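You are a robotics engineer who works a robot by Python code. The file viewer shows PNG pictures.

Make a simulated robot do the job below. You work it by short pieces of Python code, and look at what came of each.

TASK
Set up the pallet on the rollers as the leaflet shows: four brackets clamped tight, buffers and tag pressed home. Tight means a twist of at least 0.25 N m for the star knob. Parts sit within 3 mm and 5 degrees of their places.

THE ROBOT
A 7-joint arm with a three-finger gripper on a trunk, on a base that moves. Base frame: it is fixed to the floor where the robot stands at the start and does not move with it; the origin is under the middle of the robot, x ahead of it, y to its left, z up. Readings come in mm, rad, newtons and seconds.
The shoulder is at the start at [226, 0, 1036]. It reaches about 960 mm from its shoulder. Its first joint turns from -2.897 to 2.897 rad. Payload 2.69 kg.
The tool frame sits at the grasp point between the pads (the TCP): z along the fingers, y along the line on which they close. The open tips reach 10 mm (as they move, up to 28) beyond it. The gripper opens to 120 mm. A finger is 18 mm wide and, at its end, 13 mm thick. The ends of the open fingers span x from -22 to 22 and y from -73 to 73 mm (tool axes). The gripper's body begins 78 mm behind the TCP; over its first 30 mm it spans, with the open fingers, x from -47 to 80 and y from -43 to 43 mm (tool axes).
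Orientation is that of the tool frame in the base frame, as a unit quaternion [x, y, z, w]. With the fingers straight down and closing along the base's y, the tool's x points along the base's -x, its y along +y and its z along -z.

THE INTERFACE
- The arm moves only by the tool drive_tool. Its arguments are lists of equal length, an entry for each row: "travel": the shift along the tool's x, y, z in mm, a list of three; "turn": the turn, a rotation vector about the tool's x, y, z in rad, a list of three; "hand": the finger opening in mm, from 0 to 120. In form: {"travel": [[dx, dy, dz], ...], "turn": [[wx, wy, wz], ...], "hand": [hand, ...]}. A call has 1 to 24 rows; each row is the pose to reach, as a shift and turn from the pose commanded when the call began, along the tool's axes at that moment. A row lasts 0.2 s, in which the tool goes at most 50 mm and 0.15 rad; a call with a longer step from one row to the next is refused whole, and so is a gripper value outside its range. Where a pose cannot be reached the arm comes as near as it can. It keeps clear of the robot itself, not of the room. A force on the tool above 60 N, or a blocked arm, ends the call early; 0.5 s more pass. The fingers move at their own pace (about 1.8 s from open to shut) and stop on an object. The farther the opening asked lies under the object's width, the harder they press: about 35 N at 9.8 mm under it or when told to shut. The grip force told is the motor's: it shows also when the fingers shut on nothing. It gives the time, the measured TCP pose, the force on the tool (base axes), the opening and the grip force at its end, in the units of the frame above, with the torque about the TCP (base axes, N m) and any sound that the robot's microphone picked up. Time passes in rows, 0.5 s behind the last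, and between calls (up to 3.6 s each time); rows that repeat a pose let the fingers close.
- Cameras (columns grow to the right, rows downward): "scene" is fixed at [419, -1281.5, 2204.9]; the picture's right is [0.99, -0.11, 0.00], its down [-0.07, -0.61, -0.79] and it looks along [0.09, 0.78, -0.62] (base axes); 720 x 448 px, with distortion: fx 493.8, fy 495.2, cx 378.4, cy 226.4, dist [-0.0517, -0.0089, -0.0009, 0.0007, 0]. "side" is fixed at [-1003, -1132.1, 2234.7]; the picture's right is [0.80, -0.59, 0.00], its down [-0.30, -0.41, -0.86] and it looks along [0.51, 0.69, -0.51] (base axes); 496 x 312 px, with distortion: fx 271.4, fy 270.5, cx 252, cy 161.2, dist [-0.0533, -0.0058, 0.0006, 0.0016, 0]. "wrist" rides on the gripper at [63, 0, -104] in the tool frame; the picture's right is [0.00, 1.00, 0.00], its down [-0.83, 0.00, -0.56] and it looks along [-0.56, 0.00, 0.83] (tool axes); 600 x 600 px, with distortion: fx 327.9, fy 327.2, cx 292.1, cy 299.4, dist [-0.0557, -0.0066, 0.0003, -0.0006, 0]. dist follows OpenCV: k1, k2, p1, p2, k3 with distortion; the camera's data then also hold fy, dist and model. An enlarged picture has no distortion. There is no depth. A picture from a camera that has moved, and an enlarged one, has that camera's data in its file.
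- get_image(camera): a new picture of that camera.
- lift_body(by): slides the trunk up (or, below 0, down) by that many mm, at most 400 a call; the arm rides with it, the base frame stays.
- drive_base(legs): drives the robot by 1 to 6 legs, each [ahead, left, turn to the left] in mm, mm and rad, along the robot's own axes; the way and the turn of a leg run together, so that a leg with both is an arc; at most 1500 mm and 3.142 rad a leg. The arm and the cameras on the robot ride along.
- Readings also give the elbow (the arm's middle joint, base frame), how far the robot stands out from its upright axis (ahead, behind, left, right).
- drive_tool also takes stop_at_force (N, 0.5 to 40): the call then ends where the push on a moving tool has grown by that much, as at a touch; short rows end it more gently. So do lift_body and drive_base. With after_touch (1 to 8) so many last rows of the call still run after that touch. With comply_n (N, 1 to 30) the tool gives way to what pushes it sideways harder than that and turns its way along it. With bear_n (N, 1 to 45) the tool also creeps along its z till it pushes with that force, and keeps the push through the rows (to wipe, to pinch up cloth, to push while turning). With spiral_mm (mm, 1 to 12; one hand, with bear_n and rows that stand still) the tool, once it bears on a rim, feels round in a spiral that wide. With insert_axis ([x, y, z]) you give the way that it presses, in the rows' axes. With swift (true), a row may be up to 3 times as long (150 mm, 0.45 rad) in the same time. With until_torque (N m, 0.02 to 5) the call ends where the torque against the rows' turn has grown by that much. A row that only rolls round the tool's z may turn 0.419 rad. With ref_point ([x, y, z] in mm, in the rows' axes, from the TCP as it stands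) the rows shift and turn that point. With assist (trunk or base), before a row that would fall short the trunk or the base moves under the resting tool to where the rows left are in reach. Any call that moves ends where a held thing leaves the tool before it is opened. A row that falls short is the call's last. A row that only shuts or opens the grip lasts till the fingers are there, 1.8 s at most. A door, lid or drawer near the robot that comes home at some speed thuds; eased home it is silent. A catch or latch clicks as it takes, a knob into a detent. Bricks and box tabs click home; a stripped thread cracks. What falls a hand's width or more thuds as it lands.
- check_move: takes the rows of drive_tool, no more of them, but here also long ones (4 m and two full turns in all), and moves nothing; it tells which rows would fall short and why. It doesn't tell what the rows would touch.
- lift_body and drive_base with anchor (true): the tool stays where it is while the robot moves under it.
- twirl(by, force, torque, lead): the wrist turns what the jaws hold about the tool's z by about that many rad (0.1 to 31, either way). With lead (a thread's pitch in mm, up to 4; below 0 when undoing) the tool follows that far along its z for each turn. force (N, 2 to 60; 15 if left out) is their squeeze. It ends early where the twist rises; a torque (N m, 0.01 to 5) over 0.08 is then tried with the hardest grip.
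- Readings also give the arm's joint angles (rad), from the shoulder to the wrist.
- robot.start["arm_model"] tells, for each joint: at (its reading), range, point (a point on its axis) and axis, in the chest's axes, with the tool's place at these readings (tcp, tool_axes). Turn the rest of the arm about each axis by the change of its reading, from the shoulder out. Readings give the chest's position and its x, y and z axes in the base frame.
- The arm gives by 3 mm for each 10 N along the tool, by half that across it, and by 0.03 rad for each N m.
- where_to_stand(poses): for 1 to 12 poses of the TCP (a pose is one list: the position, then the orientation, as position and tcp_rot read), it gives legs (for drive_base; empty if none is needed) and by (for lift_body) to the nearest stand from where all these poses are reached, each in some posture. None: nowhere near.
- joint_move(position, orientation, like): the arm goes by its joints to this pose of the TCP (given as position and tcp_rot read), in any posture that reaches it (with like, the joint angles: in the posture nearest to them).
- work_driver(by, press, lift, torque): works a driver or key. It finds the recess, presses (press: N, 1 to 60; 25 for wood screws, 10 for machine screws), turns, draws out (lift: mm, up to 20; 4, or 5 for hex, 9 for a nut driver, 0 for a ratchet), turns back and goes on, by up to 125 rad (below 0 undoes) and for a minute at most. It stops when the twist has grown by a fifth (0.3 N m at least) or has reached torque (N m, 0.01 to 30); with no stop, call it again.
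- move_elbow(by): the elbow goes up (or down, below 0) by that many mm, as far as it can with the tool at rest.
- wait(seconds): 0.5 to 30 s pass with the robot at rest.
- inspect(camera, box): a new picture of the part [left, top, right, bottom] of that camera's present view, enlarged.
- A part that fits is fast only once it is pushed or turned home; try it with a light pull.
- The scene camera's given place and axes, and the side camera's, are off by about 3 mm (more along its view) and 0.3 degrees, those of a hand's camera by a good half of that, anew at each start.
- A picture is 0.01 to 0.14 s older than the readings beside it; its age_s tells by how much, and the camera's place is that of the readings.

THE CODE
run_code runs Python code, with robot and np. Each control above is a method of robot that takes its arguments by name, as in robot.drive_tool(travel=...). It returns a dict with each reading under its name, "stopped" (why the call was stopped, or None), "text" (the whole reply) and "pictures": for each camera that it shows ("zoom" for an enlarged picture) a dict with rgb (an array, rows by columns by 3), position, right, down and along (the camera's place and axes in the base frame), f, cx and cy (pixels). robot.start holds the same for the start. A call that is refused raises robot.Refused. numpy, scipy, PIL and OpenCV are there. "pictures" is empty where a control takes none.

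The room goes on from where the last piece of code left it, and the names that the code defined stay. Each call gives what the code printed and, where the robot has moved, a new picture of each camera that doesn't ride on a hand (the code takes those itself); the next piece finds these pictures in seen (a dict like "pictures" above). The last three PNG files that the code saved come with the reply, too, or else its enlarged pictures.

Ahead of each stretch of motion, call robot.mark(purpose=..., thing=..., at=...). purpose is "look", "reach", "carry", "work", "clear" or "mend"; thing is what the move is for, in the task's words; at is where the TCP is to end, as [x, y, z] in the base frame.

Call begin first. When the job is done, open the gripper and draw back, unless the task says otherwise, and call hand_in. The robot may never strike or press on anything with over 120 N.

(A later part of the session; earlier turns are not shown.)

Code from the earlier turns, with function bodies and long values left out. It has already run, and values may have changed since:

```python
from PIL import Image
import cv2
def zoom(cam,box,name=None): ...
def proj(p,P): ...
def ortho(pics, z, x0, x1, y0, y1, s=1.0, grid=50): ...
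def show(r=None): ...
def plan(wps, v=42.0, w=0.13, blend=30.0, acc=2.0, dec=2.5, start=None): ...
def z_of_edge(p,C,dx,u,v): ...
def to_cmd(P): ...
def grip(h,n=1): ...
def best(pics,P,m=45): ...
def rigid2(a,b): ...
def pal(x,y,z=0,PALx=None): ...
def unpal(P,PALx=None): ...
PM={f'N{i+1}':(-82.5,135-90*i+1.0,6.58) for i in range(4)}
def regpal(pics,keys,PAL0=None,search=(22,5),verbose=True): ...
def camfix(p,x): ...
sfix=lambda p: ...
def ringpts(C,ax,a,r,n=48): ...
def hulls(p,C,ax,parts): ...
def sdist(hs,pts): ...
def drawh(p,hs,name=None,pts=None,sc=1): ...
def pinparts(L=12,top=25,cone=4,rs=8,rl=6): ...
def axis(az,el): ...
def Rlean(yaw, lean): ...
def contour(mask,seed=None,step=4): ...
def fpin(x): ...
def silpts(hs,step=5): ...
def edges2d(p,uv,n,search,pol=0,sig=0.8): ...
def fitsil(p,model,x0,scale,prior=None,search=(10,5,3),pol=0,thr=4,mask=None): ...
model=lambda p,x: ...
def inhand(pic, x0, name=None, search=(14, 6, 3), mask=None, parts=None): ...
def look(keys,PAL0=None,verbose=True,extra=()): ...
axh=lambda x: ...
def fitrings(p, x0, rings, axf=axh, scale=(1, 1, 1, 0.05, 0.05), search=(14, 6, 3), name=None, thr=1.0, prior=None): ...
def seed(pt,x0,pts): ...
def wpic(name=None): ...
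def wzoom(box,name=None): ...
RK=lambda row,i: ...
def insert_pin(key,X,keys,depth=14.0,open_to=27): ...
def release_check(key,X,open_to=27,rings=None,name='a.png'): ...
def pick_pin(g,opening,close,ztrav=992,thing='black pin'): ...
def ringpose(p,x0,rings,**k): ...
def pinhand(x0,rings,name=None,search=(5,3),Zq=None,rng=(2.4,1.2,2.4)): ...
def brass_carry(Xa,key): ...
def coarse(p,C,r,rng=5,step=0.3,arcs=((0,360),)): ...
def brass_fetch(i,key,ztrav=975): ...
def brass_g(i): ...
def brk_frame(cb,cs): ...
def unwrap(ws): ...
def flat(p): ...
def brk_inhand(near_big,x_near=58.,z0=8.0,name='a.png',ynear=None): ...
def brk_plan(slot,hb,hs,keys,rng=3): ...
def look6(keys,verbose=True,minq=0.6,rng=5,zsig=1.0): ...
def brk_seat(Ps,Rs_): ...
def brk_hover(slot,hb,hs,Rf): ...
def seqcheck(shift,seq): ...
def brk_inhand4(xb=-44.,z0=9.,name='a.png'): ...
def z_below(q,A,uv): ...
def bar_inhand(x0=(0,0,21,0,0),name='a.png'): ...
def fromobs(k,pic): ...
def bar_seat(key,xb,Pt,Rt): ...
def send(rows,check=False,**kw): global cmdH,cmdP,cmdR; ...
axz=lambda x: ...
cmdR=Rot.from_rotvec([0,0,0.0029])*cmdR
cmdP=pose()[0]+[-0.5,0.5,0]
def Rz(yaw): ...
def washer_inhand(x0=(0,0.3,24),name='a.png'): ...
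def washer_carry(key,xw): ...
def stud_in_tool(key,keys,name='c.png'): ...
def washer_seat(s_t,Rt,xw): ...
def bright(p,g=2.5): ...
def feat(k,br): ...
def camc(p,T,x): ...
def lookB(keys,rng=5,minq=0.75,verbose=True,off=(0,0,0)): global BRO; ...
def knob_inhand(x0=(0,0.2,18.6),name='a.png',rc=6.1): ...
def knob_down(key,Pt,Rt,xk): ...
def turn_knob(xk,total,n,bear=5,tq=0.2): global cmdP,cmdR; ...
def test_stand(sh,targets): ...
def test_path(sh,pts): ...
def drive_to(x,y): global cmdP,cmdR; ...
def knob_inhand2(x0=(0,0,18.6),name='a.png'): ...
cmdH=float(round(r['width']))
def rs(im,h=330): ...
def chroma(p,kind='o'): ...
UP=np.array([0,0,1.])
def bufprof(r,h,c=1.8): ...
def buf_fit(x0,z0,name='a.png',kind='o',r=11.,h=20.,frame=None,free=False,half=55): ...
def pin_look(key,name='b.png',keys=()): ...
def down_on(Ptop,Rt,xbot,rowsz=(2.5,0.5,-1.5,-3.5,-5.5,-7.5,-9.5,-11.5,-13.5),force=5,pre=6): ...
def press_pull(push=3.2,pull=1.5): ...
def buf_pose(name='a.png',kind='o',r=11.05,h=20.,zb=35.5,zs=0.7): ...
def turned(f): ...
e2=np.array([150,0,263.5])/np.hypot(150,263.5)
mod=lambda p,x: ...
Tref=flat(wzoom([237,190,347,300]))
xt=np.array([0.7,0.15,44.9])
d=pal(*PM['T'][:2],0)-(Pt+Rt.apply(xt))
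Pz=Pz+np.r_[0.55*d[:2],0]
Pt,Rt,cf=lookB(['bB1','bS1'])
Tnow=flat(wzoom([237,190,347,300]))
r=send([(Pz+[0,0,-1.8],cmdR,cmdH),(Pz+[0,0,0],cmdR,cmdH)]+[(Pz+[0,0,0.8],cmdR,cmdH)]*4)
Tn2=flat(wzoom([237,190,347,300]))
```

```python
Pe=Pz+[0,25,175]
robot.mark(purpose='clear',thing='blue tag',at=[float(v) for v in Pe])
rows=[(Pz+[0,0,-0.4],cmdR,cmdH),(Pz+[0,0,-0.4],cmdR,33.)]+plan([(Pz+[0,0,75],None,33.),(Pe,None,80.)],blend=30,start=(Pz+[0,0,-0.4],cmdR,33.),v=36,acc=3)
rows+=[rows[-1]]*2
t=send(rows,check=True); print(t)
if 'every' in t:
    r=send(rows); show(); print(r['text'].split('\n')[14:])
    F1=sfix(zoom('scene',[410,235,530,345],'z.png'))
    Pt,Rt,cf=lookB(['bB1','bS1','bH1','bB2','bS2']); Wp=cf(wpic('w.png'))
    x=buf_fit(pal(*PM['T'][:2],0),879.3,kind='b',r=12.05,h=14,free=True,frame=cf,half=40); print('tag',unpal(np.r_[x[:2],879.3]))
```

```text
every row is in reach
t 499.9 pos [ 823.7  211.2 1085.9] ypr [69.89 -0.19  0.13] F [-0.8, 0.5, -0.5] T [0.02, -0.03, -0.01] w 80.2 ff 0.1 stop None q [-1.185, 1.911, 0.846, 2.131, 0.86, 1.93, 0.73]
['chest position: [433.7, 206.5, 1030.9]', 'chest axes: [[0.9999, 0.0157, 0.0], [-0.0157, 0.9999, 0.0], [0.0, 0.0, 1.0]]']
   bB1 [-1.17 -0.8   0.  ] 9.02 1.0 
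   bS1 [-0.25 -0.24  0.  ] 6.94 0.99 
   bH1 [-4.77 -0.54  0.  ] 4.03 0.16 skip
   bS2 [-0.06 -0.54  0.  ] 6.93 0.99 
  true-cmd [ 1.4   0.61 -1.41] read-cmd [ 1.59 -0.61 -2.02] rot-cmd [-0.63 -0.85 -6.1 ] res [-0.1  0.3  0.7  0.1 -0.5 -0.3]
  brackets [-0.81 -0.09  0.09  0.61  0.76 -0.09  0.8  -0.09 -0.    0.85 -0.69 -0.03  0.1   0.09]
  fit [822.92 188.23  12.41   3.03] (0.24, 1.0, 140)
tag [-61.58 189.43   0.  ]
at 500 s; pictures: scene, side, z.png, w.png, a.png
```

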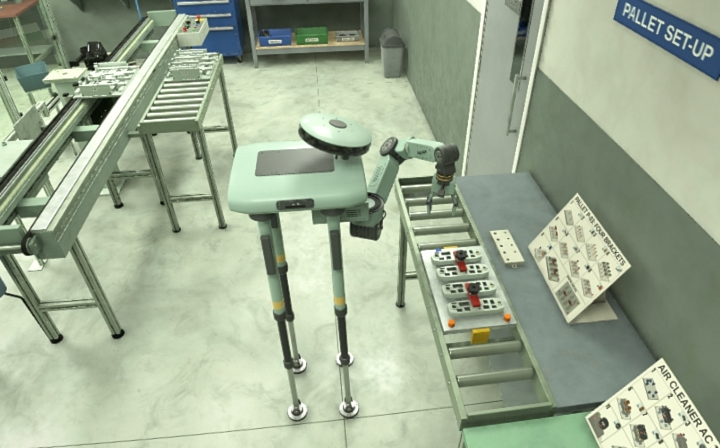

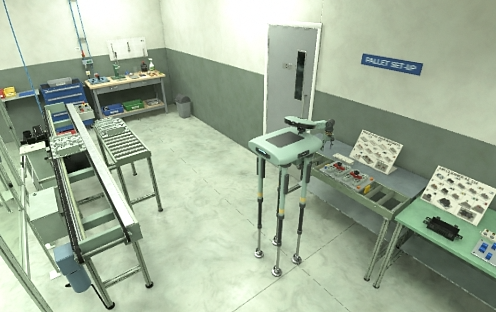

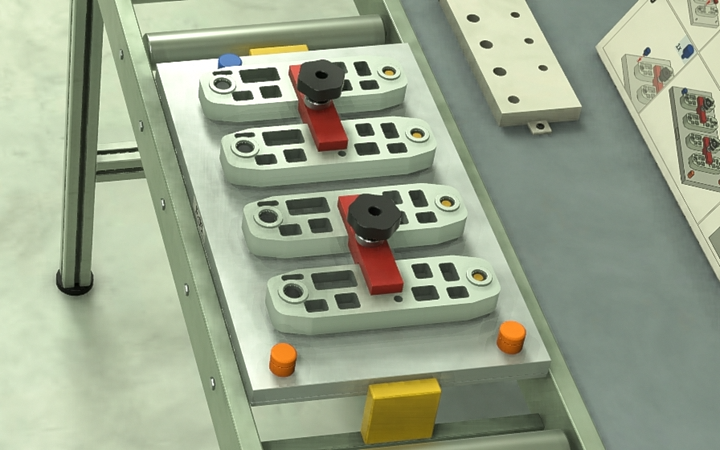

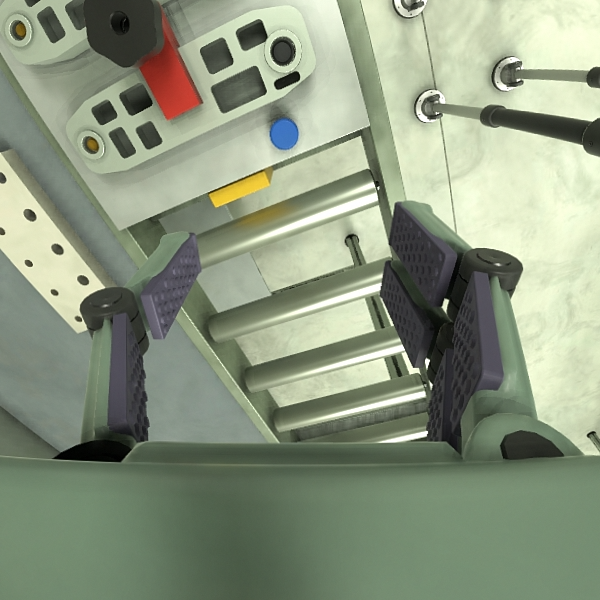

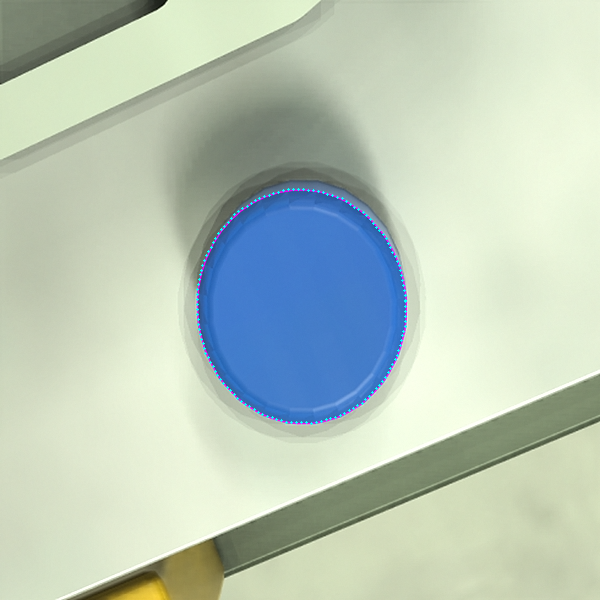

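```python
u,v=proj(sfix(seen['scene']),pal(*PM['T'][:2],10)); zs=sfix(zoom('scene',[int(u-12),int(v-8),int(u+12),int(v+8)])); q=chroma(zs,'b')
cu=proj(zs,pal(*PM['T'][:2],12))
mod=lambda p,x:hulls(p,pal(x[0],x[1],x[2]),UP,bufprof(12.0,14))
x,qq,s=fitsil(q,mod,[-62.4,188.3,0],[1,1,1],search=(12,6,3),prior=lambda x:[(x[1]-188.3)*10],mask=lambda uv:uv[:,1]<cu[1]+8); print('tag base',x,s)
# leaflet, square on
L1=sfix(zoom('scene',[545,270,600,325])); L0=sfix(zoom('scene',[525,190,635,325]))
def leaf(p,y0,y1,s0,s1,st):
    aa,bb=np.meshgrid(np.arange(y0,y1,-st),np.arange(s1,s0,-st)); Pq=np.array([1213,0,856.5])+aa[...,None]*np.array([0,1,0])+bb[...,None]*e2
    uv=proj(p,Pq).astype(np.float32); return cv2.remap(p['rgb'],uv[...,0],uv[...,1],cv2.INTER_CUBIC)
A1=leaf(L1,-50,-215,0,110,0.2)
A2=ortho([sfix(zoom('scene',[415,240,525,335]))],879.3+30,750,1030,-230,230,s=1.8,grid=0)
h=max(A1.shape[1],A2.shape[1]); pad=lambda a:np.pad(a,((0,0),(0,h-a.shape[1]),(0,0)))
Image.fromarray(np.vstack([pad(A1),pad(A2)])).save('o.png')
s0=robot.start['pictures']['scene']['rgb']; s1=robot.get_image(camera='scene')['pictures']['scene']['rgb']
Image.fromarray(np.vstack([s0,s1])).save('a.png'); drawh(zs,mod(zs,x),'z.png')
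```

```text
tag base [-62.1  188.3   -0.74] (0.23, 0.85, 26)
at 500 s; pictures: o.png, a.png, z.png
```

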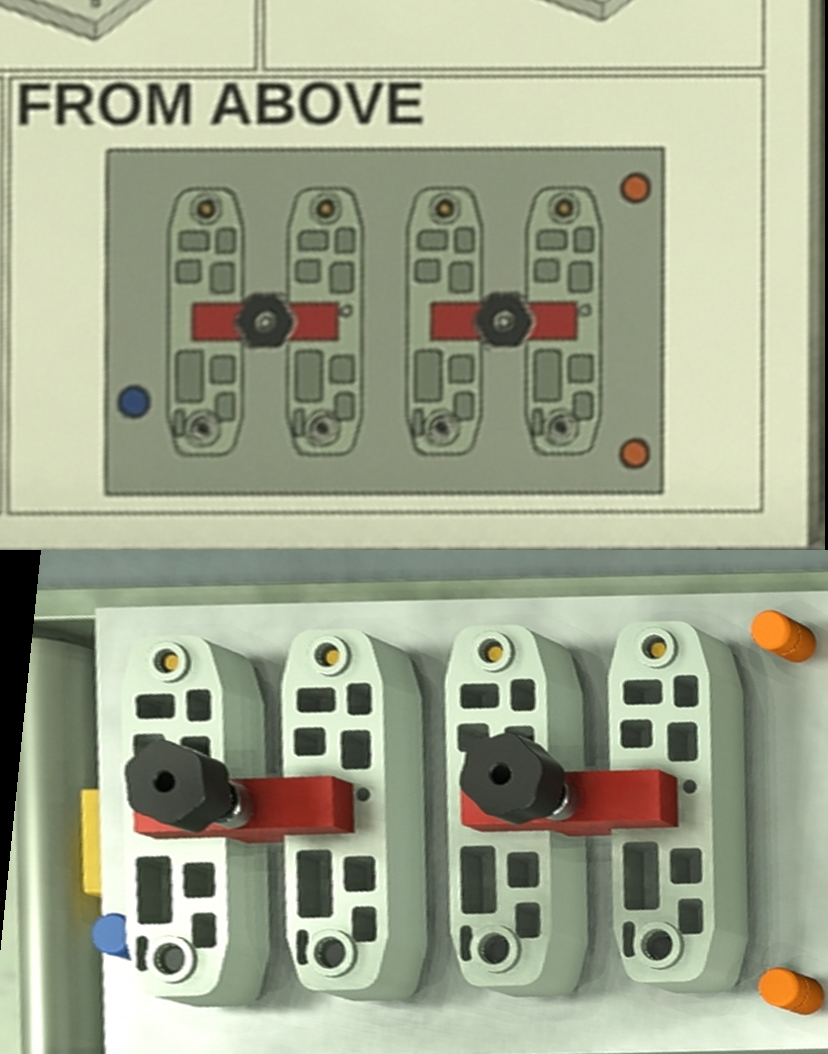

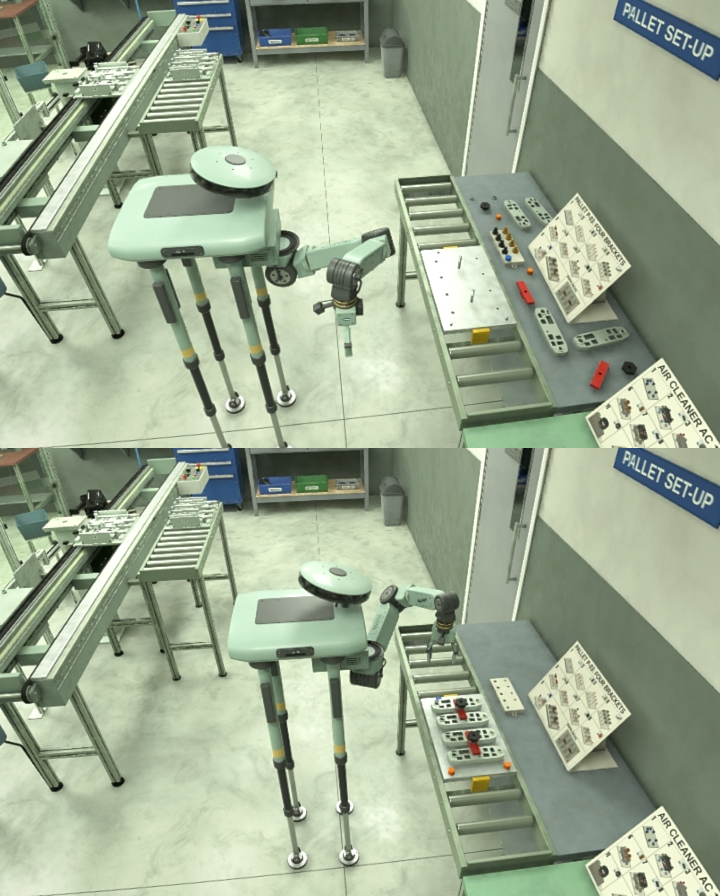

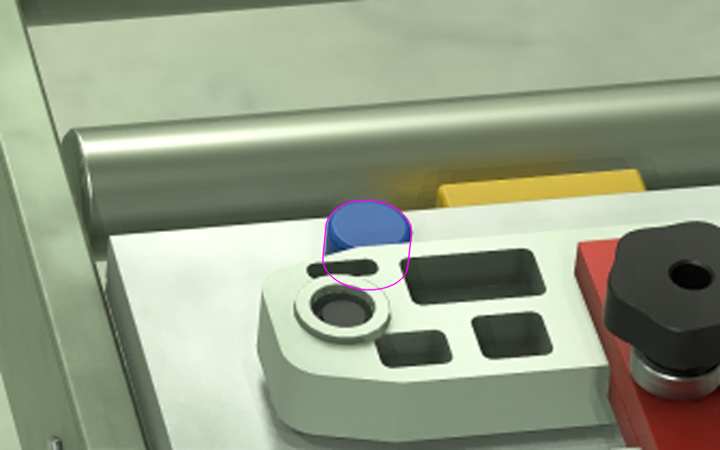

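Request:
hand_in()

```text
Handed in.
```

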